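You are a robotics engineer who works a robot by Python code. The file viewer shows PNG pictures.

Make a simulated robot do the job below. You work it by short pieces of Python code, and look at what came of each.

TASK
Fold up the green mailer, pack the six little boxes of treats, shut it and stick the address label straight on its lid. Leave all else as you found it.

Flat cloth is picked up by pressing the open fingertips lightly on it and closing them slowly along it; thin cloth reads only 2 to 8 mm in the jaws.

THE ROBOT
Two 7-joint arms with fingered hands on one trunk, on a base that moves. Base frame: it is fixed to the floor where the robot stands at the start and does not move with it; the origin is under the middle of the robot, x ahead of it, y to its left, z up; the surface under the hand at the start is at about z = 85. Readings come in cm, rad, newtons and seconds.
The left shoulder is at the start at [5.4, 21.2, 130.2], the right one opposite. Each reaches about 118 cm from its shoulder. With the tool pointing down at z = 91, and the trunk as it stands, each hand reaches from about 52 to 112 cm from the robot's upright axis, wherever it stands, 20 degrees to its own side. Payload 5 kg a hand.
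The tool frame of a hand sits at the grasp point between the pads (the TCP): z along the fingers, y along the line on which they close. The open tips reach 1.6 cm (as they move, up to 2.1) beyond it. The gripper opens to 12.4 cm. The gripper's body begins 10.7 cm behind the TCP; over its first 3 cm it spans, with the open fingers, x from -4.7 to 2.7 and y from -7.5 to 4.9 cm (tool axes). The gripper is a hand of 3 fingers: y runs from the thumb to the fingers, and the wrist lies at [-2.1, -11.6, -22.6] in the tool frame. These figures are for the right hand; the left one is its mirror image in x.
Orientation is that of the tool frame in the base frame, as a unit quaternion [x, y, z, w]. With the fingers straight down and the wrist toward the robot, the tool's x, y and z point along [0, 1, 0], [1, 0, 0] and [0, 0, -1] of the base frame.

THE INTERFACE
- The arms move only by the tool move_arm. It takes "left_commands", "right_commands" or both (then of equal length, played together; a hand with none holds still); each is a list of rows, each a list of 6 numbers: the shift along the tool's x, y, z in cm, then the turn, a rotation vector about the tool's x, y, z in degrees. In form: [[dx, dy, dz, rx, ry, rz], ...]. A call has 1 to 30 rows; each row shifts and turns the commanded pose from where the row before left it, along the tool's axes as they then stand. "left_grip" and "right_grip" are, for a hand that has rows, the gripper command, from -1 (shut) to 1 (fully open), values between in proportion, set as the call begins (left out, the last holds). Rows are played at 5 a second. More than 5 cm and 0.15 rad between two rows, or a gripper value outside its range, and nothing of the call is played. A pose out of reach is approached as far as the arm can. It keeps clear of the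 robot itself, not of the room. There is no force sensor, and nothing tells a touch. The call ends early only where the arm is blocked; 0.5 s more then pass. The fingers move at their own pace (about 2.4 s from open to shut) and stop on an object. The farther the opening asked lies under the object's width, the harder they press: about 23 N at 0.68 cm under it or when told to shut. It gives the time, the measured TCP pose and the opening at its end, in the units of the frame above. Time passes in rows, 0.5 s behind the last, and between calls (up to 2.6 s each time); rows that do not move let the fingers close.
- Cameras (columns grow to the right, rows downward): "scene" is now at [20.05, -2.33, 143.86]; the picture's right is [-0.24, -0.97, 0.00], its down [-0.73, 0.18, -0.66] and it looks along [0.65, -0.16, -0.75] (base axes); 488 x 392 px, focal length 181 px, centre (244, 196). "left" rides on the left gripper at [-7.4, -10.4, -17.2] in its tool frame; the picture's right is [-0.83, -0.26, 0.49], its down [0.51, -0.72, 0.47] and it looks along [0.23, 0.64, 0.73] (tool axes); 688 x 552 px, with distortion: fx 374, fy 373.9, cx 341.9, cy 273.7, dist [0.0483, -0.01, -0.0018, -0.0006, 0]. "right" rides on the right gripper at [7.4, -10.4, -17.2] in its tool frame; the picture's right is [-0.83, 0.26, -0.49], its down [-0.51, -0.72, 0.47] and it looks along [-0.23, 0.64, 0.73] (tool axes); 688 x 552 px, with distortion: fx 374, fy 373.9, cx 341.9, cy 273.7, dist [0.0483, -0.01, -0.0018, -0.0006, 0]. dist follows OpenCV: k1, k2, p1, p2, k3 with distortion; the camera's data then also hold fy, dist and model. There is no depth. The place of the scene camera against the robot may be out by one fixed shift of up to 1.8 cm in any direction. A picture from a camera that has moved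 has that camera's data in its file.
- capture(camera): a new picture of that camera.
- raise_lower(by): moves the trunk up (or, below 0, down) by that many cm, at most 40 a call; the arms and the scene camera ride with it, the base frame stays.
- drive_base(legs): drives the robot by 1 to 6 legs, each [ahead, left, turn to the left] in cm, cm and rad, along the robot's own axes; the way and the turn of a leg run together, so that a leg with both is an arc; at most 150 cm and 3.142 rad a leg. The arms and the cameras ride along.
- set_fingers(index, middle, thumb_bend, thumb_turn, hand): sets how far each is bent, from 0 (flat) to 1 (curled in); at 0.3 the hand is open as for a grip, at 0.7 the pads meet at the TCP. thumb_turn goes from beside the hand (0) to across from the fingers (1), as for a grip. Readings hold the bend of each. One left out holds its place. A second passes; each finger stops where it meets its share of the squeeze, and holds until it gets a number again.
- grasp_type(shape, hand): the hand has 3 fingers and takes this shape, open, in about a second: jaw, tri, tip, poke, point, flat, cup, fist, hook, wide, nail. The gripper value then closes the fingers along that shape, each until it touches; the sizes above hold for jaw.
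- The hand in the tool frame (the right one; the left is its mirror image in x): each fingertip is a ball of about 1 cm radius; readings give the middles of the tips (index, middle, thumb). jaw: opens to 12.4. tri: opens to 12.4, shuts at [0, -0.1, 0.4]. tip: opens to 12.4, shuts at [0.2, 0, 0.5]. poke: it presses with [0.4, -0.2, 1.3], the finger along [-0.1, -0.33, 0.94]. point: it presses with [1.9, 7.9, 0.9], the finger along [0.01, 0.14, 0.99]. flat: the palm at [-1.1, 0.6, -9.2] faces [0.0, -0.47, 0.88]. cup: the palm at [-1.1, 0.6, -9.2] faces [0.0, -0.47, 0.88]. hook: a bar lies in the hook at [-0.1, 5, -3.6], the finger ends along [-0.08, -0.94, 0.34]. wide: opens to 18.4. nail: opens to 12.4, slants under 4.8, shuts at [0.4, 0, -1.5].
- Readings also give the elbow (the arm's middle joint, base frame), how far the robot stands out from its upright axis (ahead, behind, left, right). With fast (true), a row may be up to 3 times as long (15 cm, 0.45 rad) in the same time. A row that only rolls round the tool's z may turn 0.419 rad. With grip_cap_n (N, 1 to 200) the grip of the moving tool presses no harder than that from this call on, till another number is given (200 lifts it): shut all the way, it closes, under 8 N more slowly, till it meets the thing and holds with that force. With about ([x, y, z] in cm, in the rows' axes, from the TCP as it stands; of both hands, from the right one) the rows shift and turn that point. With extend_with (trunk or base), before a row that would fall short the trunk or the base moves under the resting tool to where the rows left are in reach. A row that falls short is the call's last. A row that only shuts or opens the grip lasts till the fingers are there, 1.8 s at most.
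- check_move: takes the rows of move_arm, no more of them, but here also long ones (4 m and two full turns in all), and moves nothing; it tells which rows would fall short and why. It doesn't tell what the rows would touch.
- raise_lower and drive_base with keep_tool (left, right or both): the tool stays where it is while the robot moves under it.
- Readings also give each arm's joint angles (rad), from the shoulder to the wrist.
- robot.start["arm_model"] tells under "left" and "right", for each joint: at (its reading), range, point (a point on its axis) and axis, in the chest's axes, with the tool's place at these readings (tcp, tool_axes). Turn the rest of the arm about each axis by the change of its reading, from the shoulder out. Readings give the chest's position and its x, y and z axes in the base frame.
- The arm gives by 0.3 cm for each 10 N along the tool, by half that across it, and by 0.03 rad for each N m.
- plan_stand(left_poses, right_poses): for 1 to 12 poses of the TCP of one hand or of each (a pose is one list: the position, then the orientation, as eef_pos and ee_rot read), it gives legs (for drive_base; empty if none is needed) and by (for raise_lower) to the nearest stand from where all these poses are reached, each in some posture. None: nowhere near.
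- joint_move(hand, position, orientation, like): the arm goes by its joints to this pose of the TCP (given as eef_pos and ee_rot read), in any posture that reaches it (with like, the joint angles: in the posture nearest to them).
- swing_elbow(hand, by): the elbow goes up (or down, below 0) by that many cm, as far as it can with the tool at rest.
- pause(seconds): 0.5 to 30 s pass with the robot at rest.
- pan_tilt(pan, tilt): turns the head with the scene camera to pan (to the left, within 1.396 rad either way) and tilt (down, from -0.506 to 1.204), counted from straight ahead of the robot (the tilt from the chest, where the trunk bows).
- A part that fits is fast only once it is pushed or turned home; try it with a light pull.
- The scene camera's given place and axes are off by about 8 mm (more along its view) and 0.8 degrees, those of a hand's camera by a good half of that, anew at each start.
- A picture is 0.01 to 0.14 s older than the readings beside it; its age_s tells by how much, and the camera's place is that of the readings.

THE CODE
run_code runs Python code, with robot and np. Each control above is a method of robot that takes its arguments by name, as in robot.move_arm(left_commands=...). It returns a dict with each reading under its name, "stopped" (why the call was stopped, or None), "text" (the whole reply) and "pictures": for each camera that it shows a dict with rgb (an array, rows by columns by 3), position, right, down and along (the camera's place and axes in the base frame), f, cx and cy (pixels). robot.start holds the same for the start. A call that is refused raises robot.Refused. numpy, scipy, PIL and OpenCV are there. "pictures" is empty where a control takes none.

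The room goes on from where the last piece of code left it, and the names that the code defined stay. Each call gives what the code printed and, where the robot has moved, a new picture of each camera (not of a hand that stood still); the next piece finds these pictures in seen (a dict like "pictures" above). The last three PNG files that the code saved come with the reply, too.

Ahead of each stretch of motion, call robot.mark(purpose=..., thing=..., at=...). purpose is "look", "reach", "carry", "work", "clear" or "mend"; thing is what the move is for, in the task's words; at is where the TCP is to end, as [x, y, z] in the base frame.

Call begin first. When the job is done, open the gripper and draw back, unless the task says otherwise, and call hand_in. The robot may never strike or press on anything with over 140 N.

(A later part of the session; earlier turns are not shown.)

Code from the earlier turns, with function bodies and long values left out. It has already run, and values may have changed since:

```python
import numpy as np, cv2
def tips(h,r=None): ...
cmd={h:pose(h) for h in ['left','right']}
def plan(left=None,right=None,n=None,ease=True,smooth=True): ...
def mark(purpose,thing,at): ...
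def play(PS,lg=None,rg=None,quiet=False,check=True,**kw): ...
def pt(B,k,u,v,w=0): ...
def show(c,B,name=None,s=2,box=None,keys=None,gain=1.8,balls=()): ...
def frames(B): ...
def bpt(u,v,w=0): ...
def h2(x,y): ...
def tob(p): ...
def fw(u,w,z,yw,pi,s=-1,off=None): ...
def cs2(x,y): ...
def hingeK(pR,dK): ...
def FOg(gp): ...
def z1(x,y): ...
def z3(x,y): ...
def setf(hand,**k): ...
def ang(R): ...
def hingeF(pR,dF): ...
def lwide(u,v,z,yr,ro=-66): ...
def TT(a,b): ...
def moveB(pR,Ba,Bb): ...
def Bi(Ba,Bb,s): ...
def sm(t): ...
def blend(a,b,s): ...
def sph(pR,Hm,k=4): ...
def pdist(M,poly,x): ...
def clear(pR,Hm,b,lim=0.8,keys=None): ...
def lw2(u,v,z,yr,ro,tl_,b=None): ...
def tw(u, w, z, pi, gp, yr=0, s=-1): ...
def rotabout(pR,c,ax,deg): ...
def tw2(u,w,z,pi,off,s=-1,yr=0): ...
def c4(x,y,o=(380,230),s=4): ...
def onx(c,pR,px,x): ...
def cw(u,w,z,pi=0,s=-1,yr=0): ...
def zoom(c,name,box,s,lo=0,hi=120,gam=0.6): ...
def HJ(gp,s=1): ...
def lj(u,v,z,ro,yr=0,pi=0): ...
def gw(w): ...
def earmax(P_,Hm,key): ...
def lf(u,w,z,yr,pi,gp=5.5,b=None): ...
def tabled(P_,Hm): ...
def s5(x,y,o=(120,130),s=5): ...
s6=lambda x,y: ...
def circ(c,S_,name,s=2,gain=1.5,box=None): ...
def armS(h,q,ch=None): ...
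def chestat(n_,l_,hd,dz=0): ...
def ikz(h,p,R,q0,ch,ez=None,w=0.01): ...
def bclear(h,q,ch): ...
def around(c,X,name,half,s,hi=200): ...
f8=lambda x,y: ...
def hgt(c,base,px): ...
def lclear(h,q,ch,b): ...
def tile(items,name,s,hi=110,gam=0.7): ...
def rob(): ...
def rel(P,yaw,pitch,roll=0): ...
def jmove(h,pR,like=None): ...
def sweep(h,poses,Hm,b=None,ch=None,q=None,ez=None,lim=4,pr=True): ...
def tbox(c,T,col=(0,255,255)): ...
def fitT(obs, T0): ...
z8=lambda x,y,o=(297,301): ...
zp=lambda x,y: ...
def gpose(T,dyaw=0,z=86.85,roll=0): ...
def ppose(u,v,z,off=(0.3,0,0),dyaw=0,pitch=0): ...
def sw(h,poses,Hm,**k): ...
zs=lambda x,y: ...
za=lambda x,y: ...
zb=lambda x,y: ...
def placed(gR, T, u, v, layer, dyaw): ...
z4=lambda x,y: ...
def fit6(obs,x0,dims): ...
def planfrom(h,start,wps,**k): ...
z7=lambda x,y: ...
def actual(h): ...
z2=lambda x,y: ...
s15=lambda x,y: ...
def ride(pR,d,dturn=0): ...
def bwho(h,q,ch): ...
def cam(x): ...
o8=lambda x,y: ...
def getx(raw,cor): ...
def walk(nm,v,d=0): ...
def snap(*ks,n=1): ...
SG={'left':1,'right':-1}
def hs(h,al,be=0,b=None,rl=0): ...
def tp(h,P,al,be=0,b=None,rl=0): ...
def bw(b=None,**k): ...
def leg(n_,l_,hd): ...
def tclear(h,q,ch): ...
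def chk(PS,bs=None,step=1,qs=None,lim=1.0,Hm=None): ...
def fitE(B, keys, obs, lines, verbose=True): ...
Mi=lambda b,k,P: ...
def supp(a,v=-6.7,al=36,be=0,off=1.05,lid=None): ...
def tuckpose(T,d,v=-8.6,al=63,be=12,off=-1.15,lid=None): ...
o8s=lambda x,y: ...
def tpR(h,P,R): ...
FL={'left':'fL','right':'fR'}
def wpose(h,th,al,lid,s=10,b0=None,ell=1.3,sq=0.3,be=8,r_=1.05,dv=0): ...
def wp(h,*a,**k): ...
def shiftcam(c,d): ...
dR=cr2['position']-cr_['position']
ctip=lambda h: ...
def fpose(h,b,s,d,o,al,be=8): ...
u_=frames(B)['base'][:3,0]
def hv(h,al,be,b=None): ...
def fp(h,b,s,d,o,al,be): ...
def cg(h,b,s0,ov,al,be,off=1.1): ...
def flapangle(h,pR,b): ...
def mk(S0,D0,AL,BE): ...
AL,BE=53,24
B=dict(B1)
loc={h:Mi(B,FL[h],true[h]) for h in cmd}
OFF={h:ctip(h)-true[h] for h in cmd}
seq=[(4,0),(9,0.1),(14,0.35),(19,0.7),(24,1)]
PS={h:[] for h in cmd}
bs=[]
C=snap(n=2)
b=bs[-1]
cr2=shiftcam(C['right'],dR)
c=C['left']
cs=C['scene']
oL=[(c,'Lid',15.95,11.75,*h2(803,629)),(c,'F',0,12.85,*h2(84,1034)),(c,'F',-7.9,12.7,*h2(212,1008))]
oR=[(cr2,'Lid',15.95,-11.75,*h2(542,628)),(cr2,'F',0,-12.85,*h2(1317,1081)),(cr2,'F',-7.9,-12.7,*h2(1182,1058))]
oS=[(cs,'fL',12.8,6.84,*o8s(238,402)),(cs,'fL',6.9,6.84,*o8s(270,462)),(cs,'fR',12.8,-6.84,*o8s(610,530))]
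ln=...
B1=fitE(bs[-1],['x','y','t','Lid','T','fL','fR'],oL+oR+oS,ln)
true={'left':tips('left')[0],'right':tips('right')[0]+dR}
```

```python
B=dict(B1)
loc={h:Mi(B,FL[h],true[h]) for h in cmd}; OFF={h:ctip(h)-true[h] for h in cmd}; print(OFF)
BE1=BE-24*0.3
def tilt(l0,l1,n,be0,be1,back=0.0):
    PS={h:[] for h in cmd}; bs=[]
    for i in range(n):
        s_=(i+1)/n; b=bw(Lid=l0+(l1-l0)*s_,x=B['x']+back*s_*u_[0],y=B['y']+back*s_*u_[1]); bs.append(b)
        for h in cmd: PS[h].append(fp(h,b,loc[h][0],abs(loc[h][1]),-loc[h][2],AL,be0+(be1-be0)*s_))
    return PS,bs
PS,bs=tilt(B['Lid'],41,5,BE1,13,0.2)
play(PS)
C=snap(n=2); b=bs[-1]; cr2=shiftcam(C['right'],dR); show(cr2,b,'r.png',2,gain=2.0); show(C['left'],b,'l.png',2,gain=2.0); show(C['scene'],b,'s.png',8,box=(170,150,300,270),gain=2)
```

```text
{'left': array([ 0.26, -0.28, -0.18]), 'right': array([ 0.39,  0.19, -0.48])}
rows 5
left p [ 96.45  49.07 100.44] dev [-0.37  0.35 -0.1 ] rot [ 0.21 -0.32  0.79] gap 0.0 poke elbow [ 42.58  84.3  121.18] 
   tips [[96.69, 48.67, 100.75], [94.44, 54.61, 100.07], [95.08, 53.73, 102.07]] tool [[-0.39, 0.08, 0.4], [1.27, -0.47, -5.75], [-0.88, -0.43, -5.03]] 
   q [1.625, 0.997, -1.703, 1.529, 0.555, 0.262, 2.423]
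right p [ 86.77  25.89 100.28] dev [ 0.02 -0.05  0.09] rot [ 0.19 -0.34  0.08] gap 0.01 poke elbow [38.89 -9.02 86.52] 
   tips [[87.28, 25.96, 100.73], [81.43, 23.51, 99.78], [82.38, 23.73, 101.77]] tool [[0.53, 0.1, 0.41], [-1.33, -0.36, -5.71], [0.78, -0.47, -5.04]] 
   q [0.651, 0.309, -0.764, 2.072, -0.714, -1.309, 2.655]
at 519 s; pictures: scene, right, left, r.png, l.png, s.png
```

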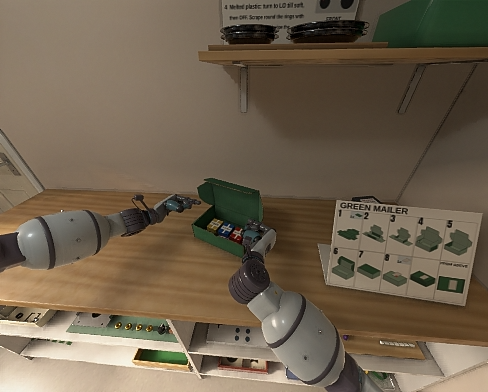

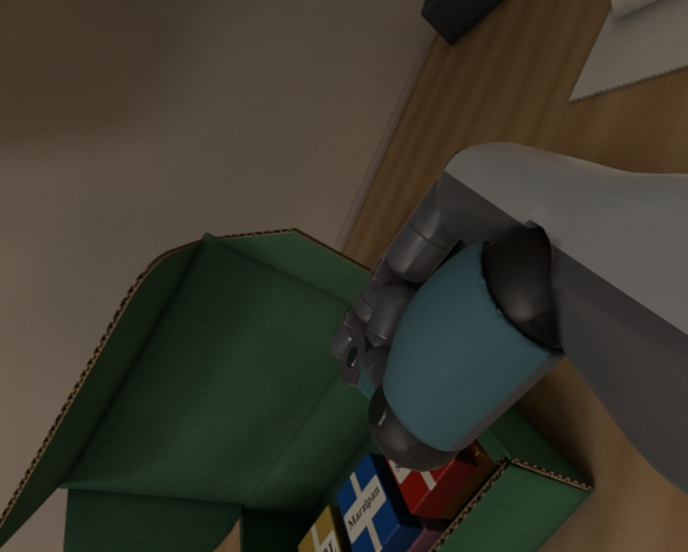

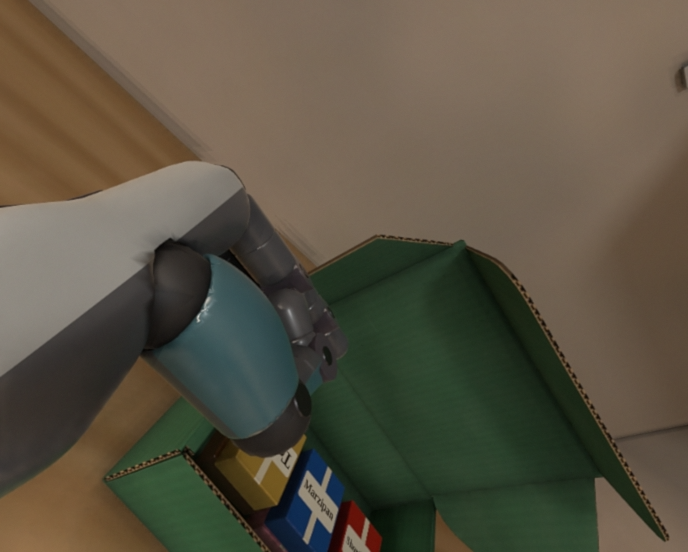

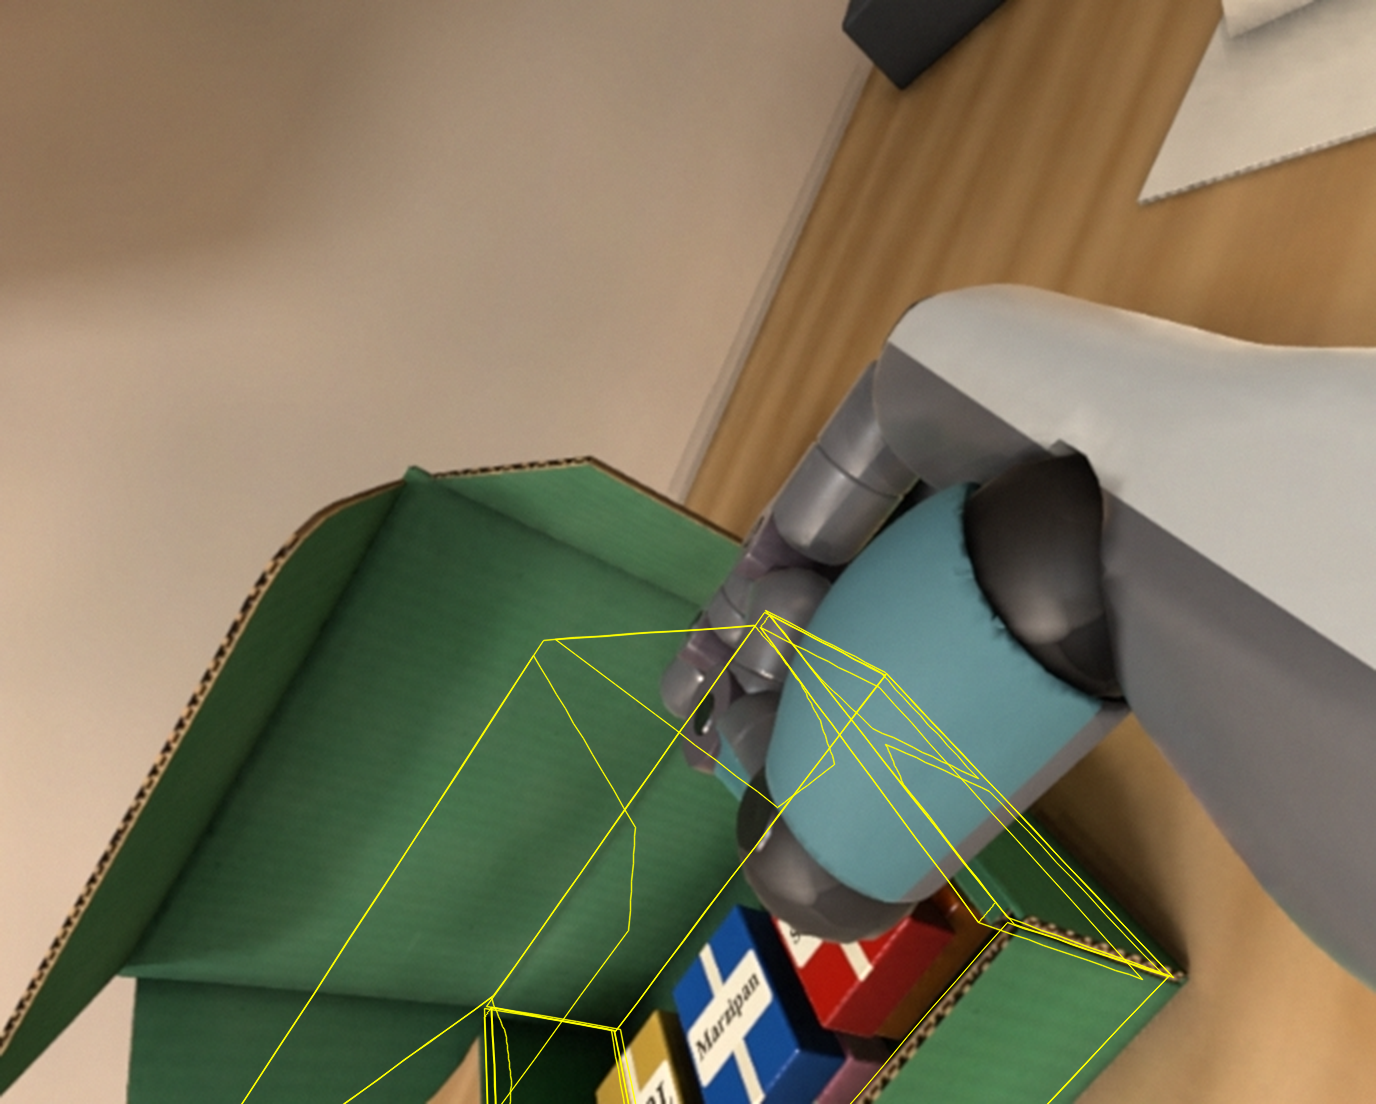

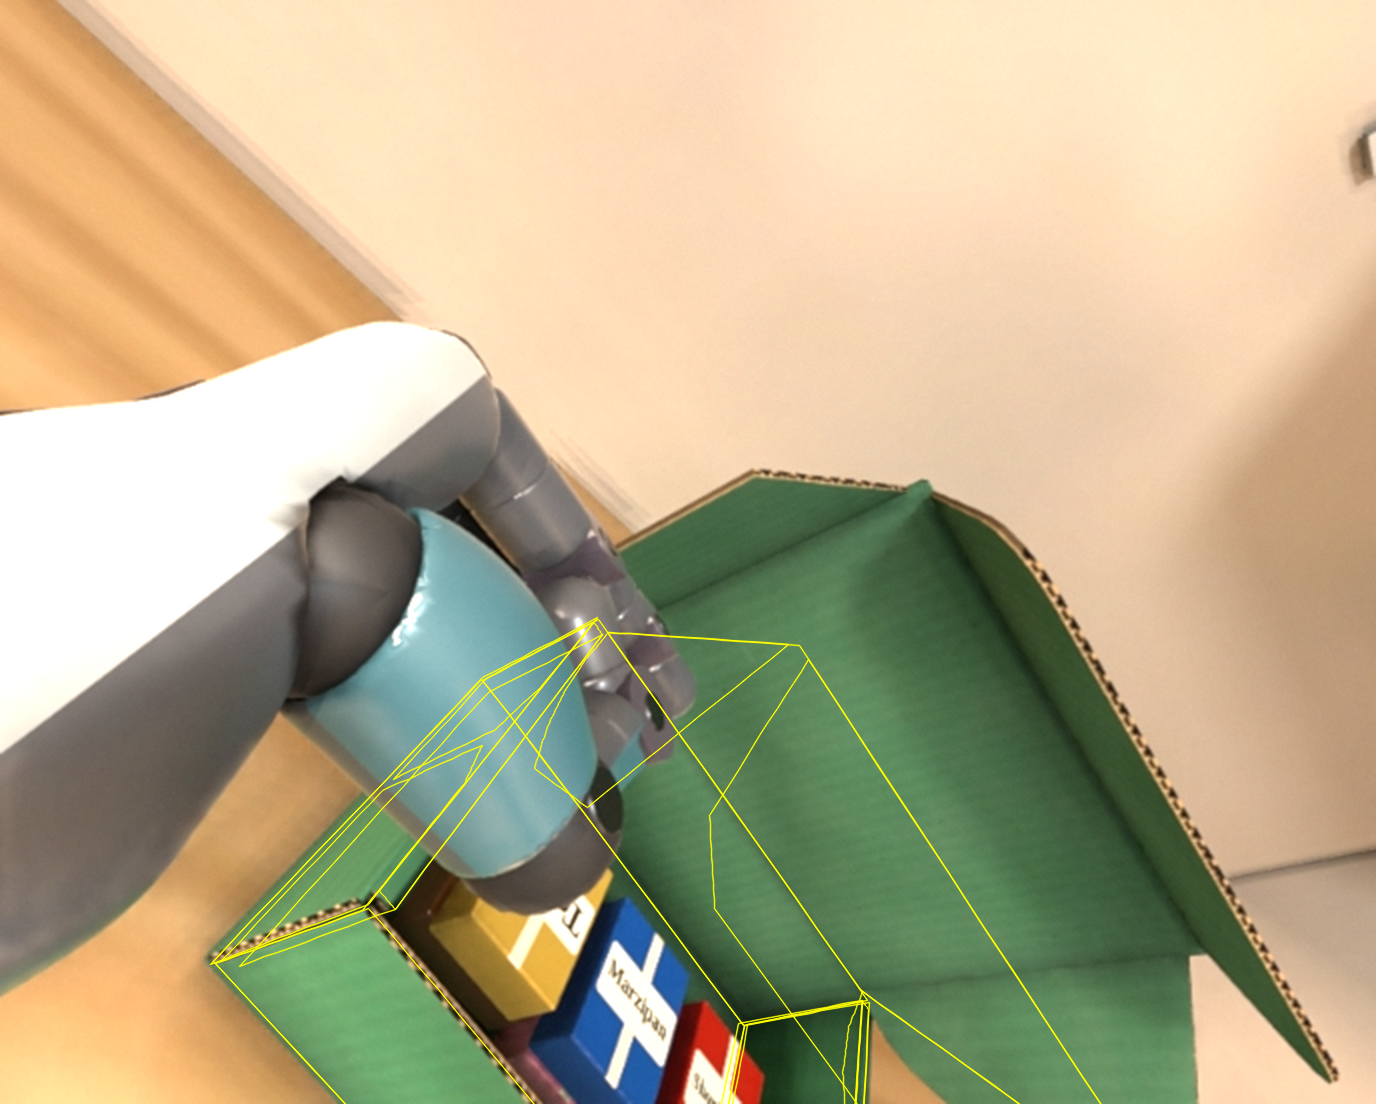

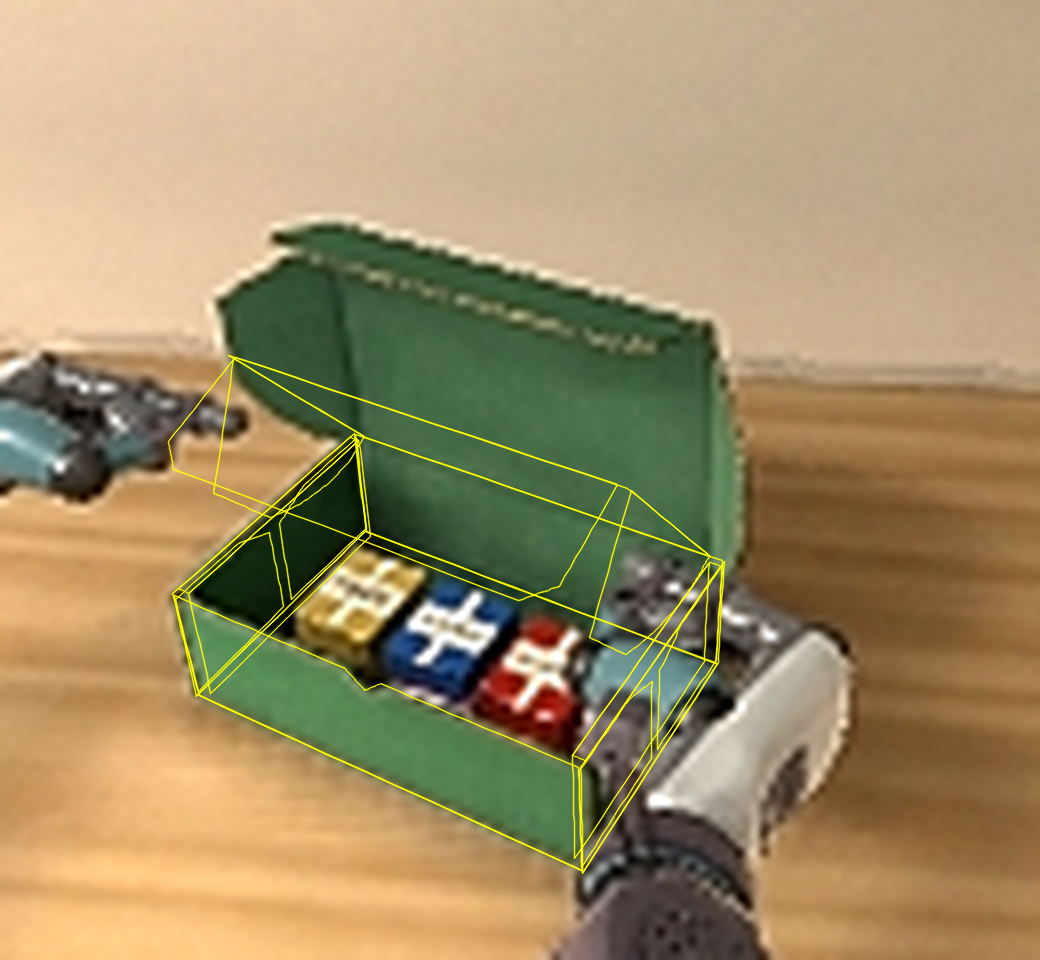

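```python
c=C['left']; cs=C['scene']
oL=[(c,'Lid',15.95,11.75,*h2(925,480)),(c,'fL',12.8,6.84,*h2(753,470)),(c,'F',0,12.85,*h2(206,956)),(c,'Lid',0,-11.75,*h2(868,993)),(c,'Lid',15.95,-11.75,*h2(1203,953))]
oR=[(cr2,'Lid',15.95,-11.75,*h2(412,465)),(cr2,'fR',12.8,-6.84,*h2(592,457)),(cr2,'F',0,-12.85,*h2(1186,976)),(cr2,'Lid',0,11.75,*h2(490,1003)),(cr2,'Lid',15.95,11.75,*h2(120,973))]
ln=[(c,'T',(7.15,-9),(7.15,9),[h2(1060,610),h2(1300,1015)]),(cr2,'T',(7.15,-9),(7.15,9),[h2(250,610),h2(20,1010)])]
B=fitE(bw(Lid=4,fL=52,fR=52),['x','y','t','Lid','T','fL','fR'],oL+oR,ln)
u_=frames(B)['base'][:3,0]; v_=frames(B)['base'][:3,1]
OFF={'left':np.array([0.3,-0.42,-0.05]),'right':np.array([0.3,0.1,-0.38])}
def cgo(h,*a,**k): p,R=cg(h,*a,**k); return (p+OFF[h],R)
S0,AL=11.0,58
W={h:[tpR(h,bpt(-1.5,SG[h]*17,16.5),hv(h,55,12)),tpR(h,bpt(3,SG[h]*19.2,18),hv(h,57,11)),cg(h,B,S0,-6,AL,10,1.7),cg(h,B,S0,-3.8,AL,10,1.6)] for h in cmd}
PS=plan(**W); N0=len(PS['left']); bs=[B]*N0
for ov in (-2.6,-1.4,-0.2,0.6,1.2):
    pR=cg('left',B,S0,ov,AL,10,1.35); fa=flapangle('left',pR,B); print(ov,fa)
    bs.append(bw(fL=fa[0],fR=fa[0]))
    for h in cmd: PS[h].append(cg(h,B,S0,ov,AL,10,1.35))
N1=len(bs)
for lid,be in ((14,7),(24,3),(34,-2),(44,-6)):
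    b=bw(Lid=lid); pR=cg('left',b,S0,1.2,AL,be); fa=flapangle('left',pR,b); print(lid,fa); bs.append(bw(b,fL=fa[0],fR=fa[0]))
    for h in cmd: PS[h].append(cg(h,b,S0,1.2,AL,be))
qs=chk(PS,bs,lim=1.0)
```

```text
{'x': 93.62, 'y': 36.67, 't': -23.9, 'Lid': 4.78, 'T': 65.37, 'fL': 51.29, 'fR': 51.66} res [-1.3  0.5 -0.6  0.2 -2.7  2.  -4.4 -0.3  0.5  0.1  1.9  1.8  0.8  0.2 -2.7  0.2  1.6 -1.   2.5 -3.4 -1.3  0.1  0.3  1.2]
-2.6 (np.float64(61.0), 't2.00', array([12.4,  7.8]))
-1.4 (np.float64(72.0), 't2.00', array([12.4,  7. ]))
-0.2 (np.float64(82.0), 't2.00', array([12.4,  6.5]))
0.6 (np.float64(89.0), 't2.00', array([12.4,  6.2]))
1.2 (np.float64(101.0), 't1.00', array([12.2,  2.5]))
14 (np.float64(101.0), 't1.00', array([12.6,  2.6]))
24 (np.float64(102.0), 't1.00', array([13. ,  2.4]))
34 (np.float64(103.0), 't1.00', array([13.4,  2.2]))
44 (np.float64(104.0), 't1.00', array([13.7,  1.9]))
0 hh 31.5  | l e0.0 el[ 44.  84. 123.] q5 0.4 q6 2.5 bd 58 tb 12 {} | r e0.0 el[ 37. -13.  87.] q5 -1.3 q6 2.7 bd 16 tb 7 {}
1 hh 37.0  | l e0.0 el[ 46.  82. 123.] q5 0.5 q6 2.6 bd 60 tb 13 {} | r e0.0 el[ 37. -17.  89.] q5 -1.2 q6 2.7 bd 12 tb 7 {}
2 hh 39.6  | l e0.0 el[ 50.  79. 123.] q5 0.6 q6 2.7 bd 60 tb 14 {} | r e0.0 el[ 39. -19.  90.] q5 -1.2 q6 2.7 bd 9 tb 7 {}
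3 hh 37.5  | l e0.0 el[ 54.  75. 123.] q5 0.6 q6 2.7 bd 59 tb 15 {} | r e0.0 el[ 42. -18.  91.] q5 -1.1 q6 2.7 bd 8 tb 7 {}
4 hh 32.4  | l e0.0 el[ 53.  76. 123.] q5 0.6 q6 2.7 bd 56 tb 15 {'fL:t1.75': 0.18} | r e0.0 el[ 43. -16.  91.] q5 -1.1 q6 2.7 bd 10 tb 7 {'fR:t1.75': 0.28}
5 hh 30.0  | l e0.0 el[ 53.  76. 123.] q5 0.5 q6 2.7 bd 55 tb 15 {'fL:t2.00': -0.07} | r e0.0 el[ 43. -15.  91.] q5 -1.1 q6 2.7 bd 11 tb 7 {'fR:t2.00': -0.0}
6 hh 27.6  | l e0.0 el[ 53.  76. 123.] q5 0.5 q6 2.6 bd 53 tb 15 {'Lid:i0.00': 0.87, 'fL:i0.00': 0.87, 'fL:t2.00': -0.05} | r e0.0 el[ 44. -14.  91.] q5 -1.1 q6 2.7 bd 12 tb 7 {'Lid:i0.00': 0.9, 'fR:i0.00': 0.9, 'fR:t2.00': 0.01}
7 hh 25.2  | l e0.0 el[ 52.  77. 123.] q5 0.5 q6 2.6 bd 52 tb 15 {'Lid:i0.00': 0.28, 'fL:i0.00': 0.28, 'fL:t2.00': -0.06} | r e0.0 el[ 45. -13.  91.] q5 -1.1 q6 2.6 bd 12 tb 6 {'Lid:i0.00': 0.27, 'fR:i0.00': 0.27, 'fR:t2.00': 0.01}
8 hh 23.6  | l e0.0 el[ 52.  77. 122.] q5 0.4 q6 2.6 bd 52 tb 15 {'Lid:i0.25': 0.24, 'fL:i0.25': 0.24, 'fL:t2.00': -0.08} | r e0.0 el[ 45. -13.  91.] q5 -1.1 q6 2.6 bd 12 tb 6 {'Lid:i0.25': 0.21, 'fR:i0.25': 0.21, 'fR:t2.00': -0.01}
9 hh 22.4  | l e0.0 el[ 52.  77. 122.] q5 0.4 q6 2.6 bd 51 tb 15 {'Lid:i0.50': 0.21, 'fL:i0.50': 0.21, 'fL:t1.00': -0.03} | r e0.0 el[ 45. -12.  91.] q5 -1.1 q6 2.6 bd 12 tb 6 {'Lid:i0.50': 0.18, 'fR:i0.50': 0.19, 'fR:t1.00': 0.04}
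10 hh 22.4  | l e0.0 el[ 50.  78. 121.] q5 0.4 q6 2.5 bd 51 tb 14 {'Lid:i0.50': -0.04, 'fL:i0.50': -0.03, 'fL:t1.00': -0.01} | r e0.0 el[ 44. -12.  90.] q5 -1.1 q6 2.7 bd 13 tb 5 {'Lid:i0.50': -0.07, 'fR:i0.50': -0.06, 'fR:t1.00': 0.06}
11 hh 22.4  | l e0.0 el[ 49.  79. 118.] q5 0.5 q6 2.4 bd 52 tb 12 {'Lid:i0.50': -0.03, 'fL:i0.50': -0.02, 'fL:t1.00': -0.0} | r e0.0 el[ 43. -12.  89.] q5 -1.1 q6 2.7 bd 14 tb 4 {'Lid:i0.50': -0.07, 'fR:i0.50': -0.06, 'fR:t1.00': 0.07}
12 hh 22.4  | l e0.0 el[ 47.  79. 116.] q5 0.5 q6 2.3 bd 52 tb 9 {'Lid:i0.50': -0.02, 'fL:i0.50': -0.02, 'fL:t1.00': -0.01} | r e0.0 el[ 41. -12.  89.] q5 -1.1 q6 2.8 bd 14 tb 3 {'Lid:i0.50': -0.06, 'fR:i0.50': -0.06, 'fR:t1.00': 0.07}
13 hh 22.4  | l e0.0 el[ 46.  79. 114.] q5 0.6 q6 2.2 bd 53 tb 7 {'Lid:i0.50': -0.02, 'fL:i0.50': -0.01, 'fL:t1.00': -0.03, 'Lid:t1.00': 0.97} | r e0.0 el[ 40. -12.  88.] q5 -1.0 q6 2.8 bd 14 tb 1 {'Lid:i0.50': -0.06, 'fR:i0.50': -0.06, 'fR:t1.00': 0.04}
at 519 s; pictures: none, as the robot has not moved
```

```python
S0=10.5
W={h:[tpR(h,bpt(-1.5,SG[h]*17.3,16.3),hv(h,55,12)),tpR(h,bpt(3,SG[h]*19.4,17.5),hv(h,57,11)),cgo(h,B,S0,-6.2,AL,10,1.8),cgo(h,B,S0,-4.2,AL,10,1.7)] for h in cmd}
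PS=plan(**W)
for ov in (-2.8,-1.5,-0.3,0.6,1.3):
    for h in cmd: PS[h].append(cgo(h,B,S0,ov,AL,10,1.55))
mark('mend','side flaps and lid of the green mailer',PS['left'][-1][0])
play(PS)
C=snap(n=2); b=bw(fL=102,fR=102); cr2=shiftcam(C['right'],dR); show(cr2,b,'r.png',2,gain=2.0); show(C['left'],b,'l.png',2,gain=2.0); show(C['scene'],b,'s.png',8,box=(170,150,300,270),gain=2)
```

```text
rows 10
left p [106.    43.18 103.3 ] dev [-0.22  0.69  0.06] rot [-0.04  0.03  0.58] gap 0.0 poke elbow [ 52.59  76.66 122.29] 
   tips [[106.31, 42.77, 103.67], [104.52, 48.86, 102.64], [105.02, 48.04, 104.63]] tool [[-0.44, 0.18, 0.42], [1.27, -0.47, -5.75], [-0.82, -0.4, -5.05]] 
   q [1.74, 0.744, -1.817, 1.22, 0.529, 0.429, 2.564]
right p [ 97.49  22.99 103.09] dev [-0.03 -0.42  0.25] rot [ 0.13  0.1  -0.02] gap 0.01 poke elbow [ 44.01 -10.24  89.41] 
   tips [[97.96, 23.04, 103.48], [92.39, 20.17, 102.36], [93.38, 20.47, 104.38]] tool [[0.46, 0.16, 0.38], [-1.33, -0.36, -5.71], [0.79, -0.37, -4.92]] 
   q [0.768, 0.339, -0.642, 1.906, -0.546, -1.068, 2.606]
at 522 s; pictures: scene, right, left, r.png, l.png, s.png
```

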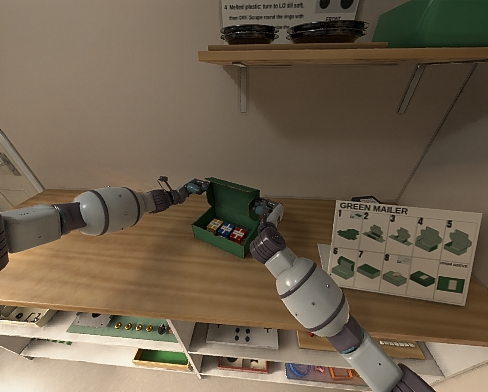

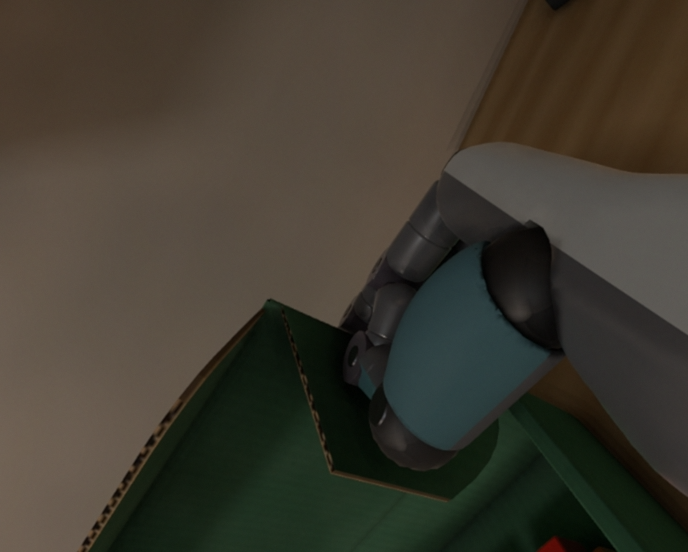

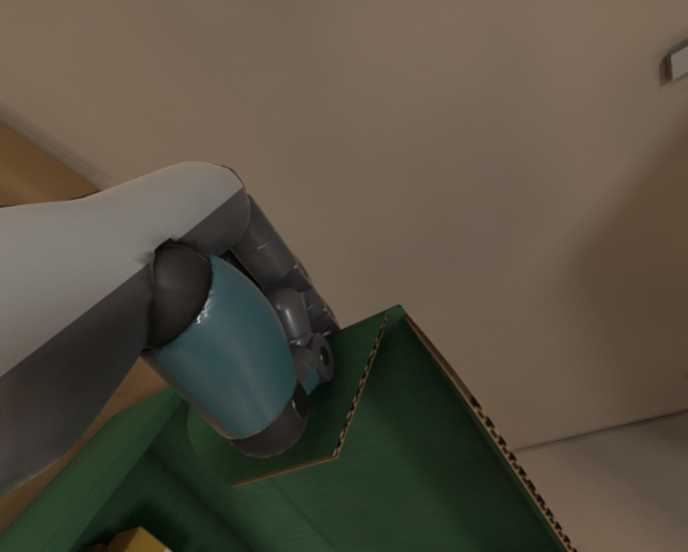

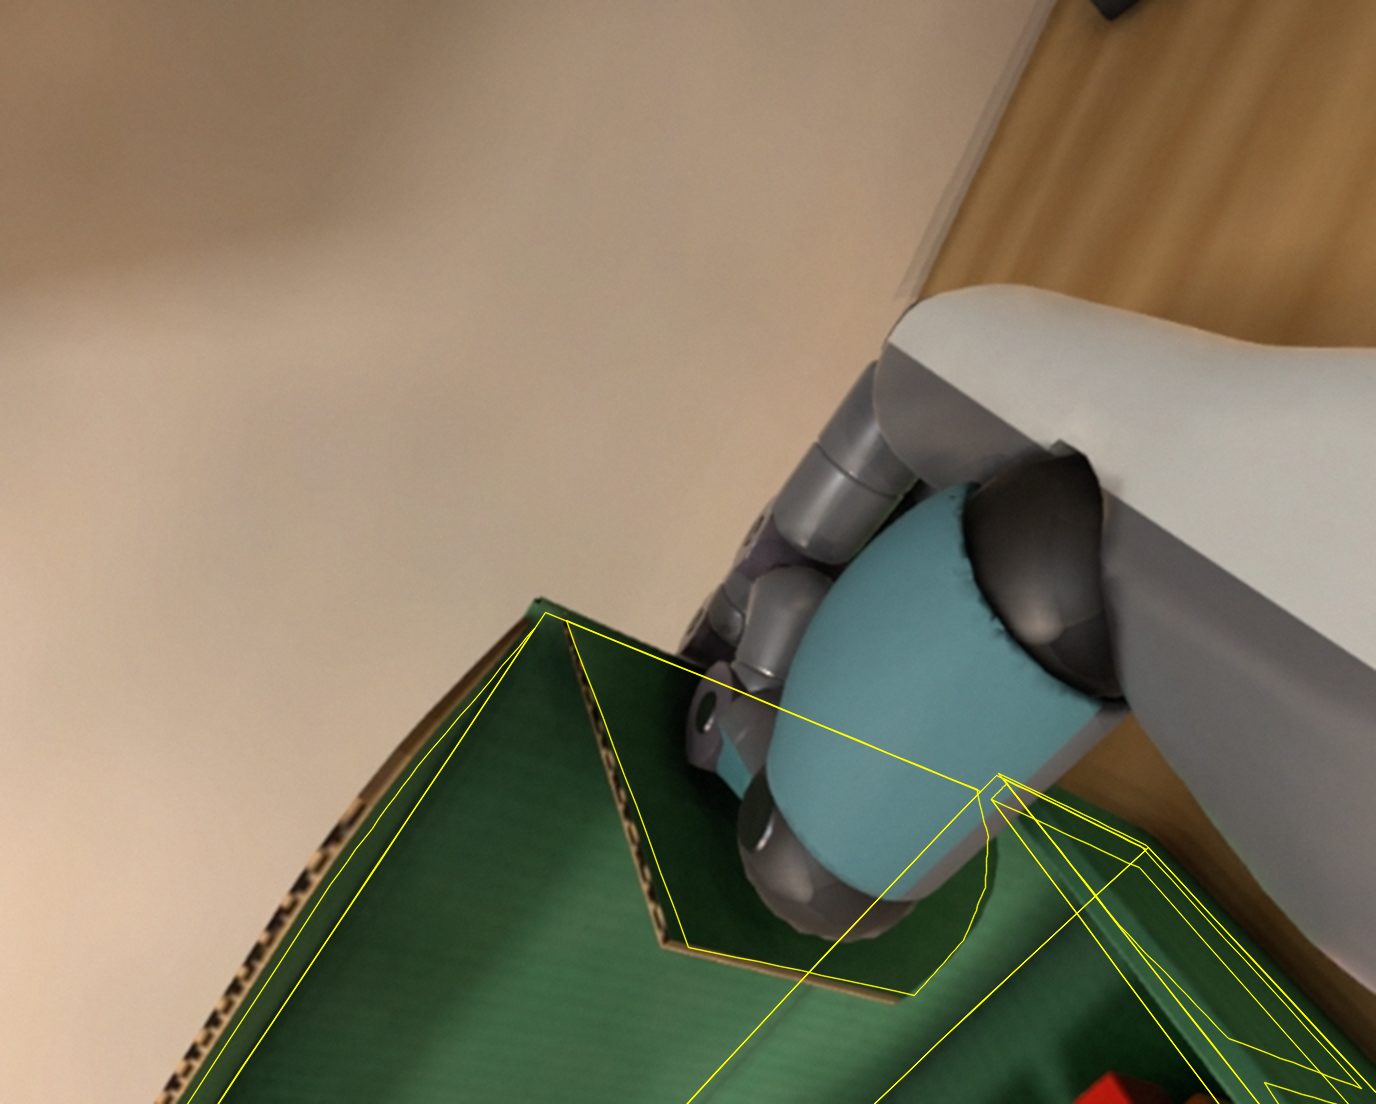

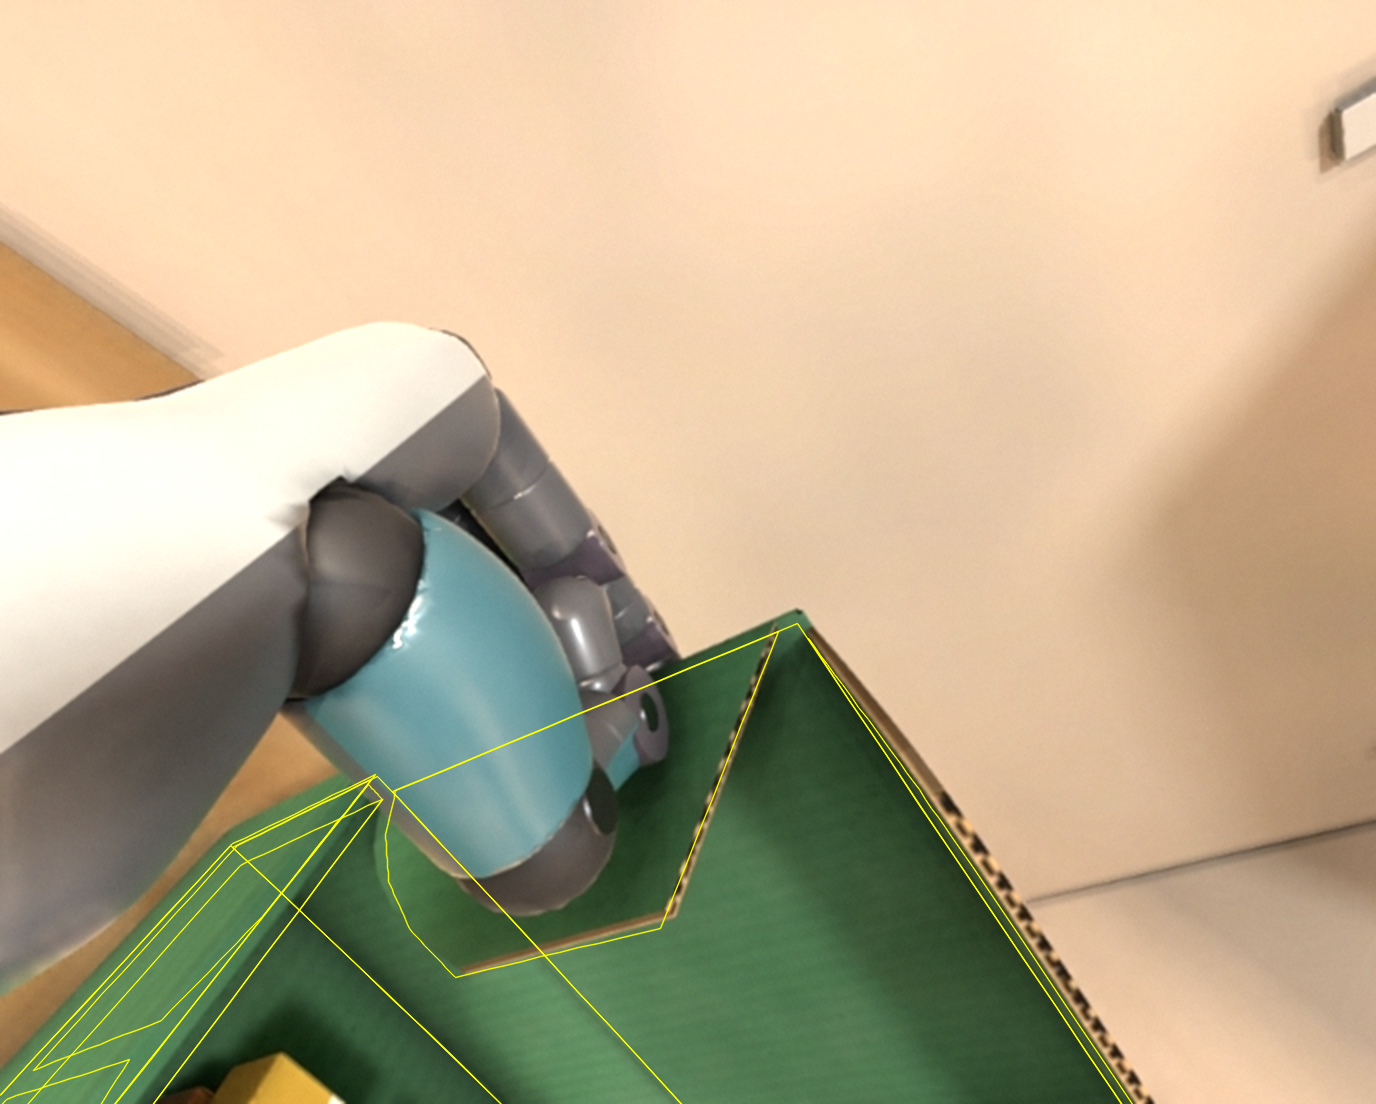

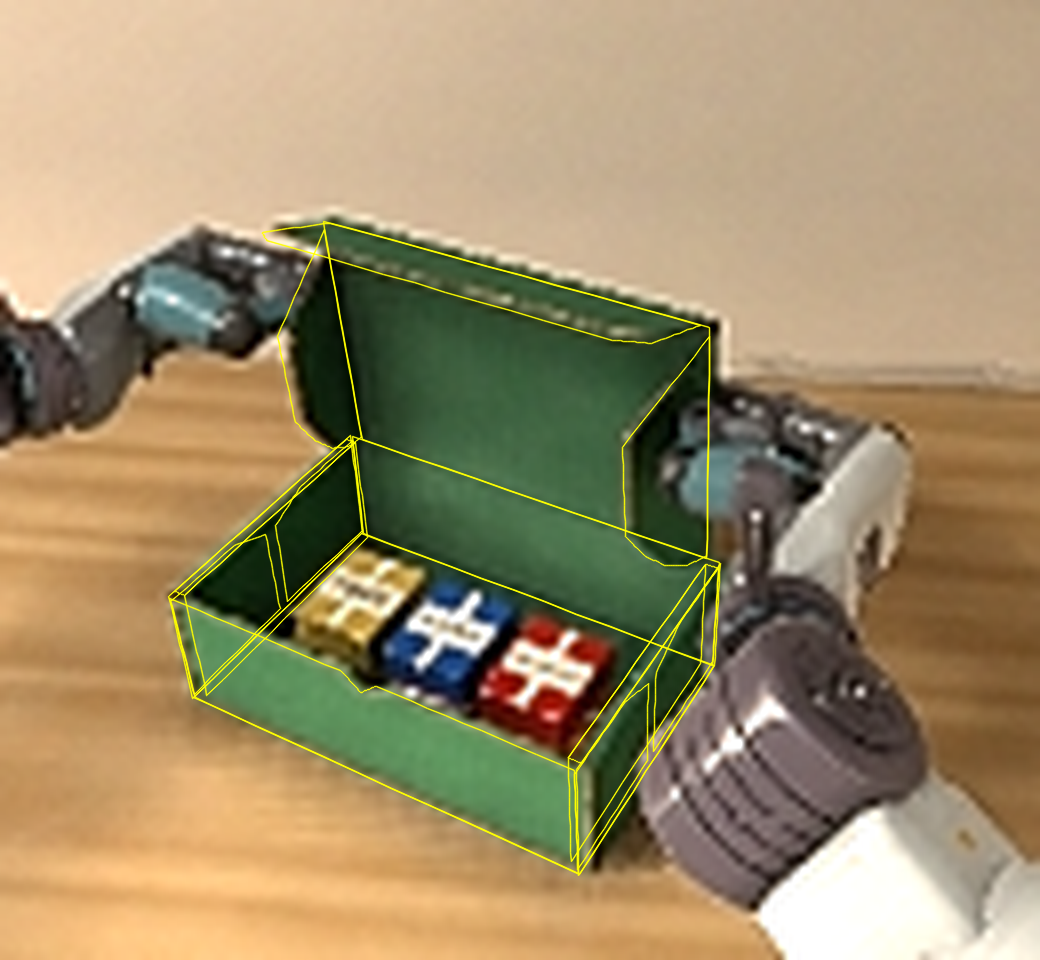

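```python
c=C['left']
oL=[(c,'Lid',15.95,11.75,*h2(800,609)),(c,'fL',12.8,6.84,*h2(673,914)),(c,'fL',6.9,6.84,*h2(462,972)),(c,'K',0,12.85,*h2(225,835))]
oR=[(cr2,'Lid',15.95,-11.75,*h2(538,597)),(cr2,'fR',12.8,-6.84,*h2(665,942)),(cr2,'fR',6.9,-6.84,*h2(897,1002)),(cr2,'K',0,-12.85,*h2(1155,843))]
ln=[(c,'T',(7.15,-9),(7.15,9),[h2(960,820),h2(1135,1090)]),(cr2,'T',(7.15,-9),(7.15,9),[h2(330,845),h2(172,1090)]),(c,'Lid',(0,-9),(0,9),[h2(560,985),h2(660,1090)]),(cr2,'Lid',(0,-9),(0,9),[h2(790,1005),h2(710,1090)])]
B=fitE(b,['x','y','t','Lid','T','fL','fR'],oL+oR,ln)
u_=frames(B)['base'][:3,0]; v_=frames(B)['base'][:3,1]
true={'left':tips('left')[0],'right':tips('right')[0]+dR}
loc={h:Mi(B,'Lid',true[h]) for h in cmd}; OFF={h:ctip(h)-true[h] for h in cmd}; print(loc,OFF)
def lp(h,b,P,al,be): p,R=tpR(h,pt(b,'Lid',*P),hv(h,al,be,b)); return (p+OFF[h],R)
PS={h:[] for h in cmd}; bs=[]
for i,(lid,be) in enumerate(((8,9.5),(13,8.5),(19,7),(25,5.5),(31,4),(36,2.5))):
    b=bw(Lid=lid); bs.append(b)
    for h in cmd: PS[h].append(lp(h,b,(loc[h][0],loc[h][1],np.interp(i,[0,2],[loc[h][2],-1.1])),AL,be))
qs=chk(PS,bs,lim=0.6,step=5)
mark('work','lid of the green mailer',PS['left'][-1][0])
play(PS)
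C=snap(n=2); b=bs[-1]; cr2=shiftcam(C['right'],dR); show(cr2,b,'r.png',2,gain=2.0); show(C['left'],b,'l.png',2,gain=2.0); show(C['scene'],b,'s.png',8,box=(170,150,300,270),gain=2)
```

```text
{'x': 93.5, 'y': 36.82, 't': -23.97, 'Lid': 3.02, 'T': 65.88, 'fL': 102.59, 'fR': 104.09} res [ 0.8  1.6 -0.2 -0.3  0.5 -0.2 -1.7  4.1  0.3  4.1  0.1  0.1 -0.7 -1.5  0.6  2.6 -1.2 -1.9  1.3  1.3 -1.9 -0.9 -1.5 -1.3]
{'left': array([10.58, 10.64, -1.42]), 'right': array([ 10.61, -10.88,  -1.53])} {'left': array([ 0.15, -0.64, -0.09]), 'right': array([ 0.33,  0.48, -0.46])}
0 hh 21.7  | l e0.0 el[ 52.  77. 122.] q5 0.4 q6 2.6 bd 51 tb 14 {'fL:t1.00': -0.49} | r e0.0 el[ 44. -10.  89.] q5 -1.1 q6 2.6 bd 13 tb 5 {'Lid:i0.75': 0.4, 'fR:i0.75': 0.4, 'fR:t1.00': -0.13}
5 hh 21.7  | l e0.0 el[ 48.  80. 118.] q5 0.5 q6 2.3 bd 52 tb 10 {'Lid:i0.75': 0.24, 'fL:i0.75': 0.24, 'fL:t1.00': -0.57, 'Lid:t1.00': 0.56} | r e0.0 el[ 40. -10.  87.] q5 -1.0 q6 2.7 bd 15 tb 3 {'Lid:i0.50': -0.24, 'fR:i0.75': -0.23, 'fR:t1.00': -0.15}
rows 6
left p [100.23  45.52 102.  ] dev [-0.36  0.52  0.13] rot [0.14 0.15 0.45] gap 0.0 poke elbow [ 47.18  80.36 118.11] 
   tips [[100.4, 45.15, 102.44], [98.87, 51.16, 100.9], [99.08, 50.36, 103.07]] tool [[-0.45, 0.1, 0.38], [1.27, -0.47, -5.75], [-0.92, -0.46, -4.99]] 
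   q [1.562, 0.857, -1.63, 1.34, 0.579, 0.476, 2.335]
right p [ 91.93  25.9  101.8 ] dev [ 0.15 -0.07  0.34] rot [-0.15 -0.16  0.25] gap 0.01 poke elbow [39.72 -9.83 87.15] 
   tips [[92.51, 25.95, 102.2], [86.96, 23.0, 100.61], [87.69, 23.29, 102.79]] tool [[0.42, 0.27, 0.5], [-1.33, -0.36, -5.71], [0.87, -0.26, -5.0]] 
   q [0.67, 0.325, -0.709, 1.951, -0.808, -1.035, 2.691]
at 523 s; pictures: scene, right, left, r.png, l.png, s.png
```

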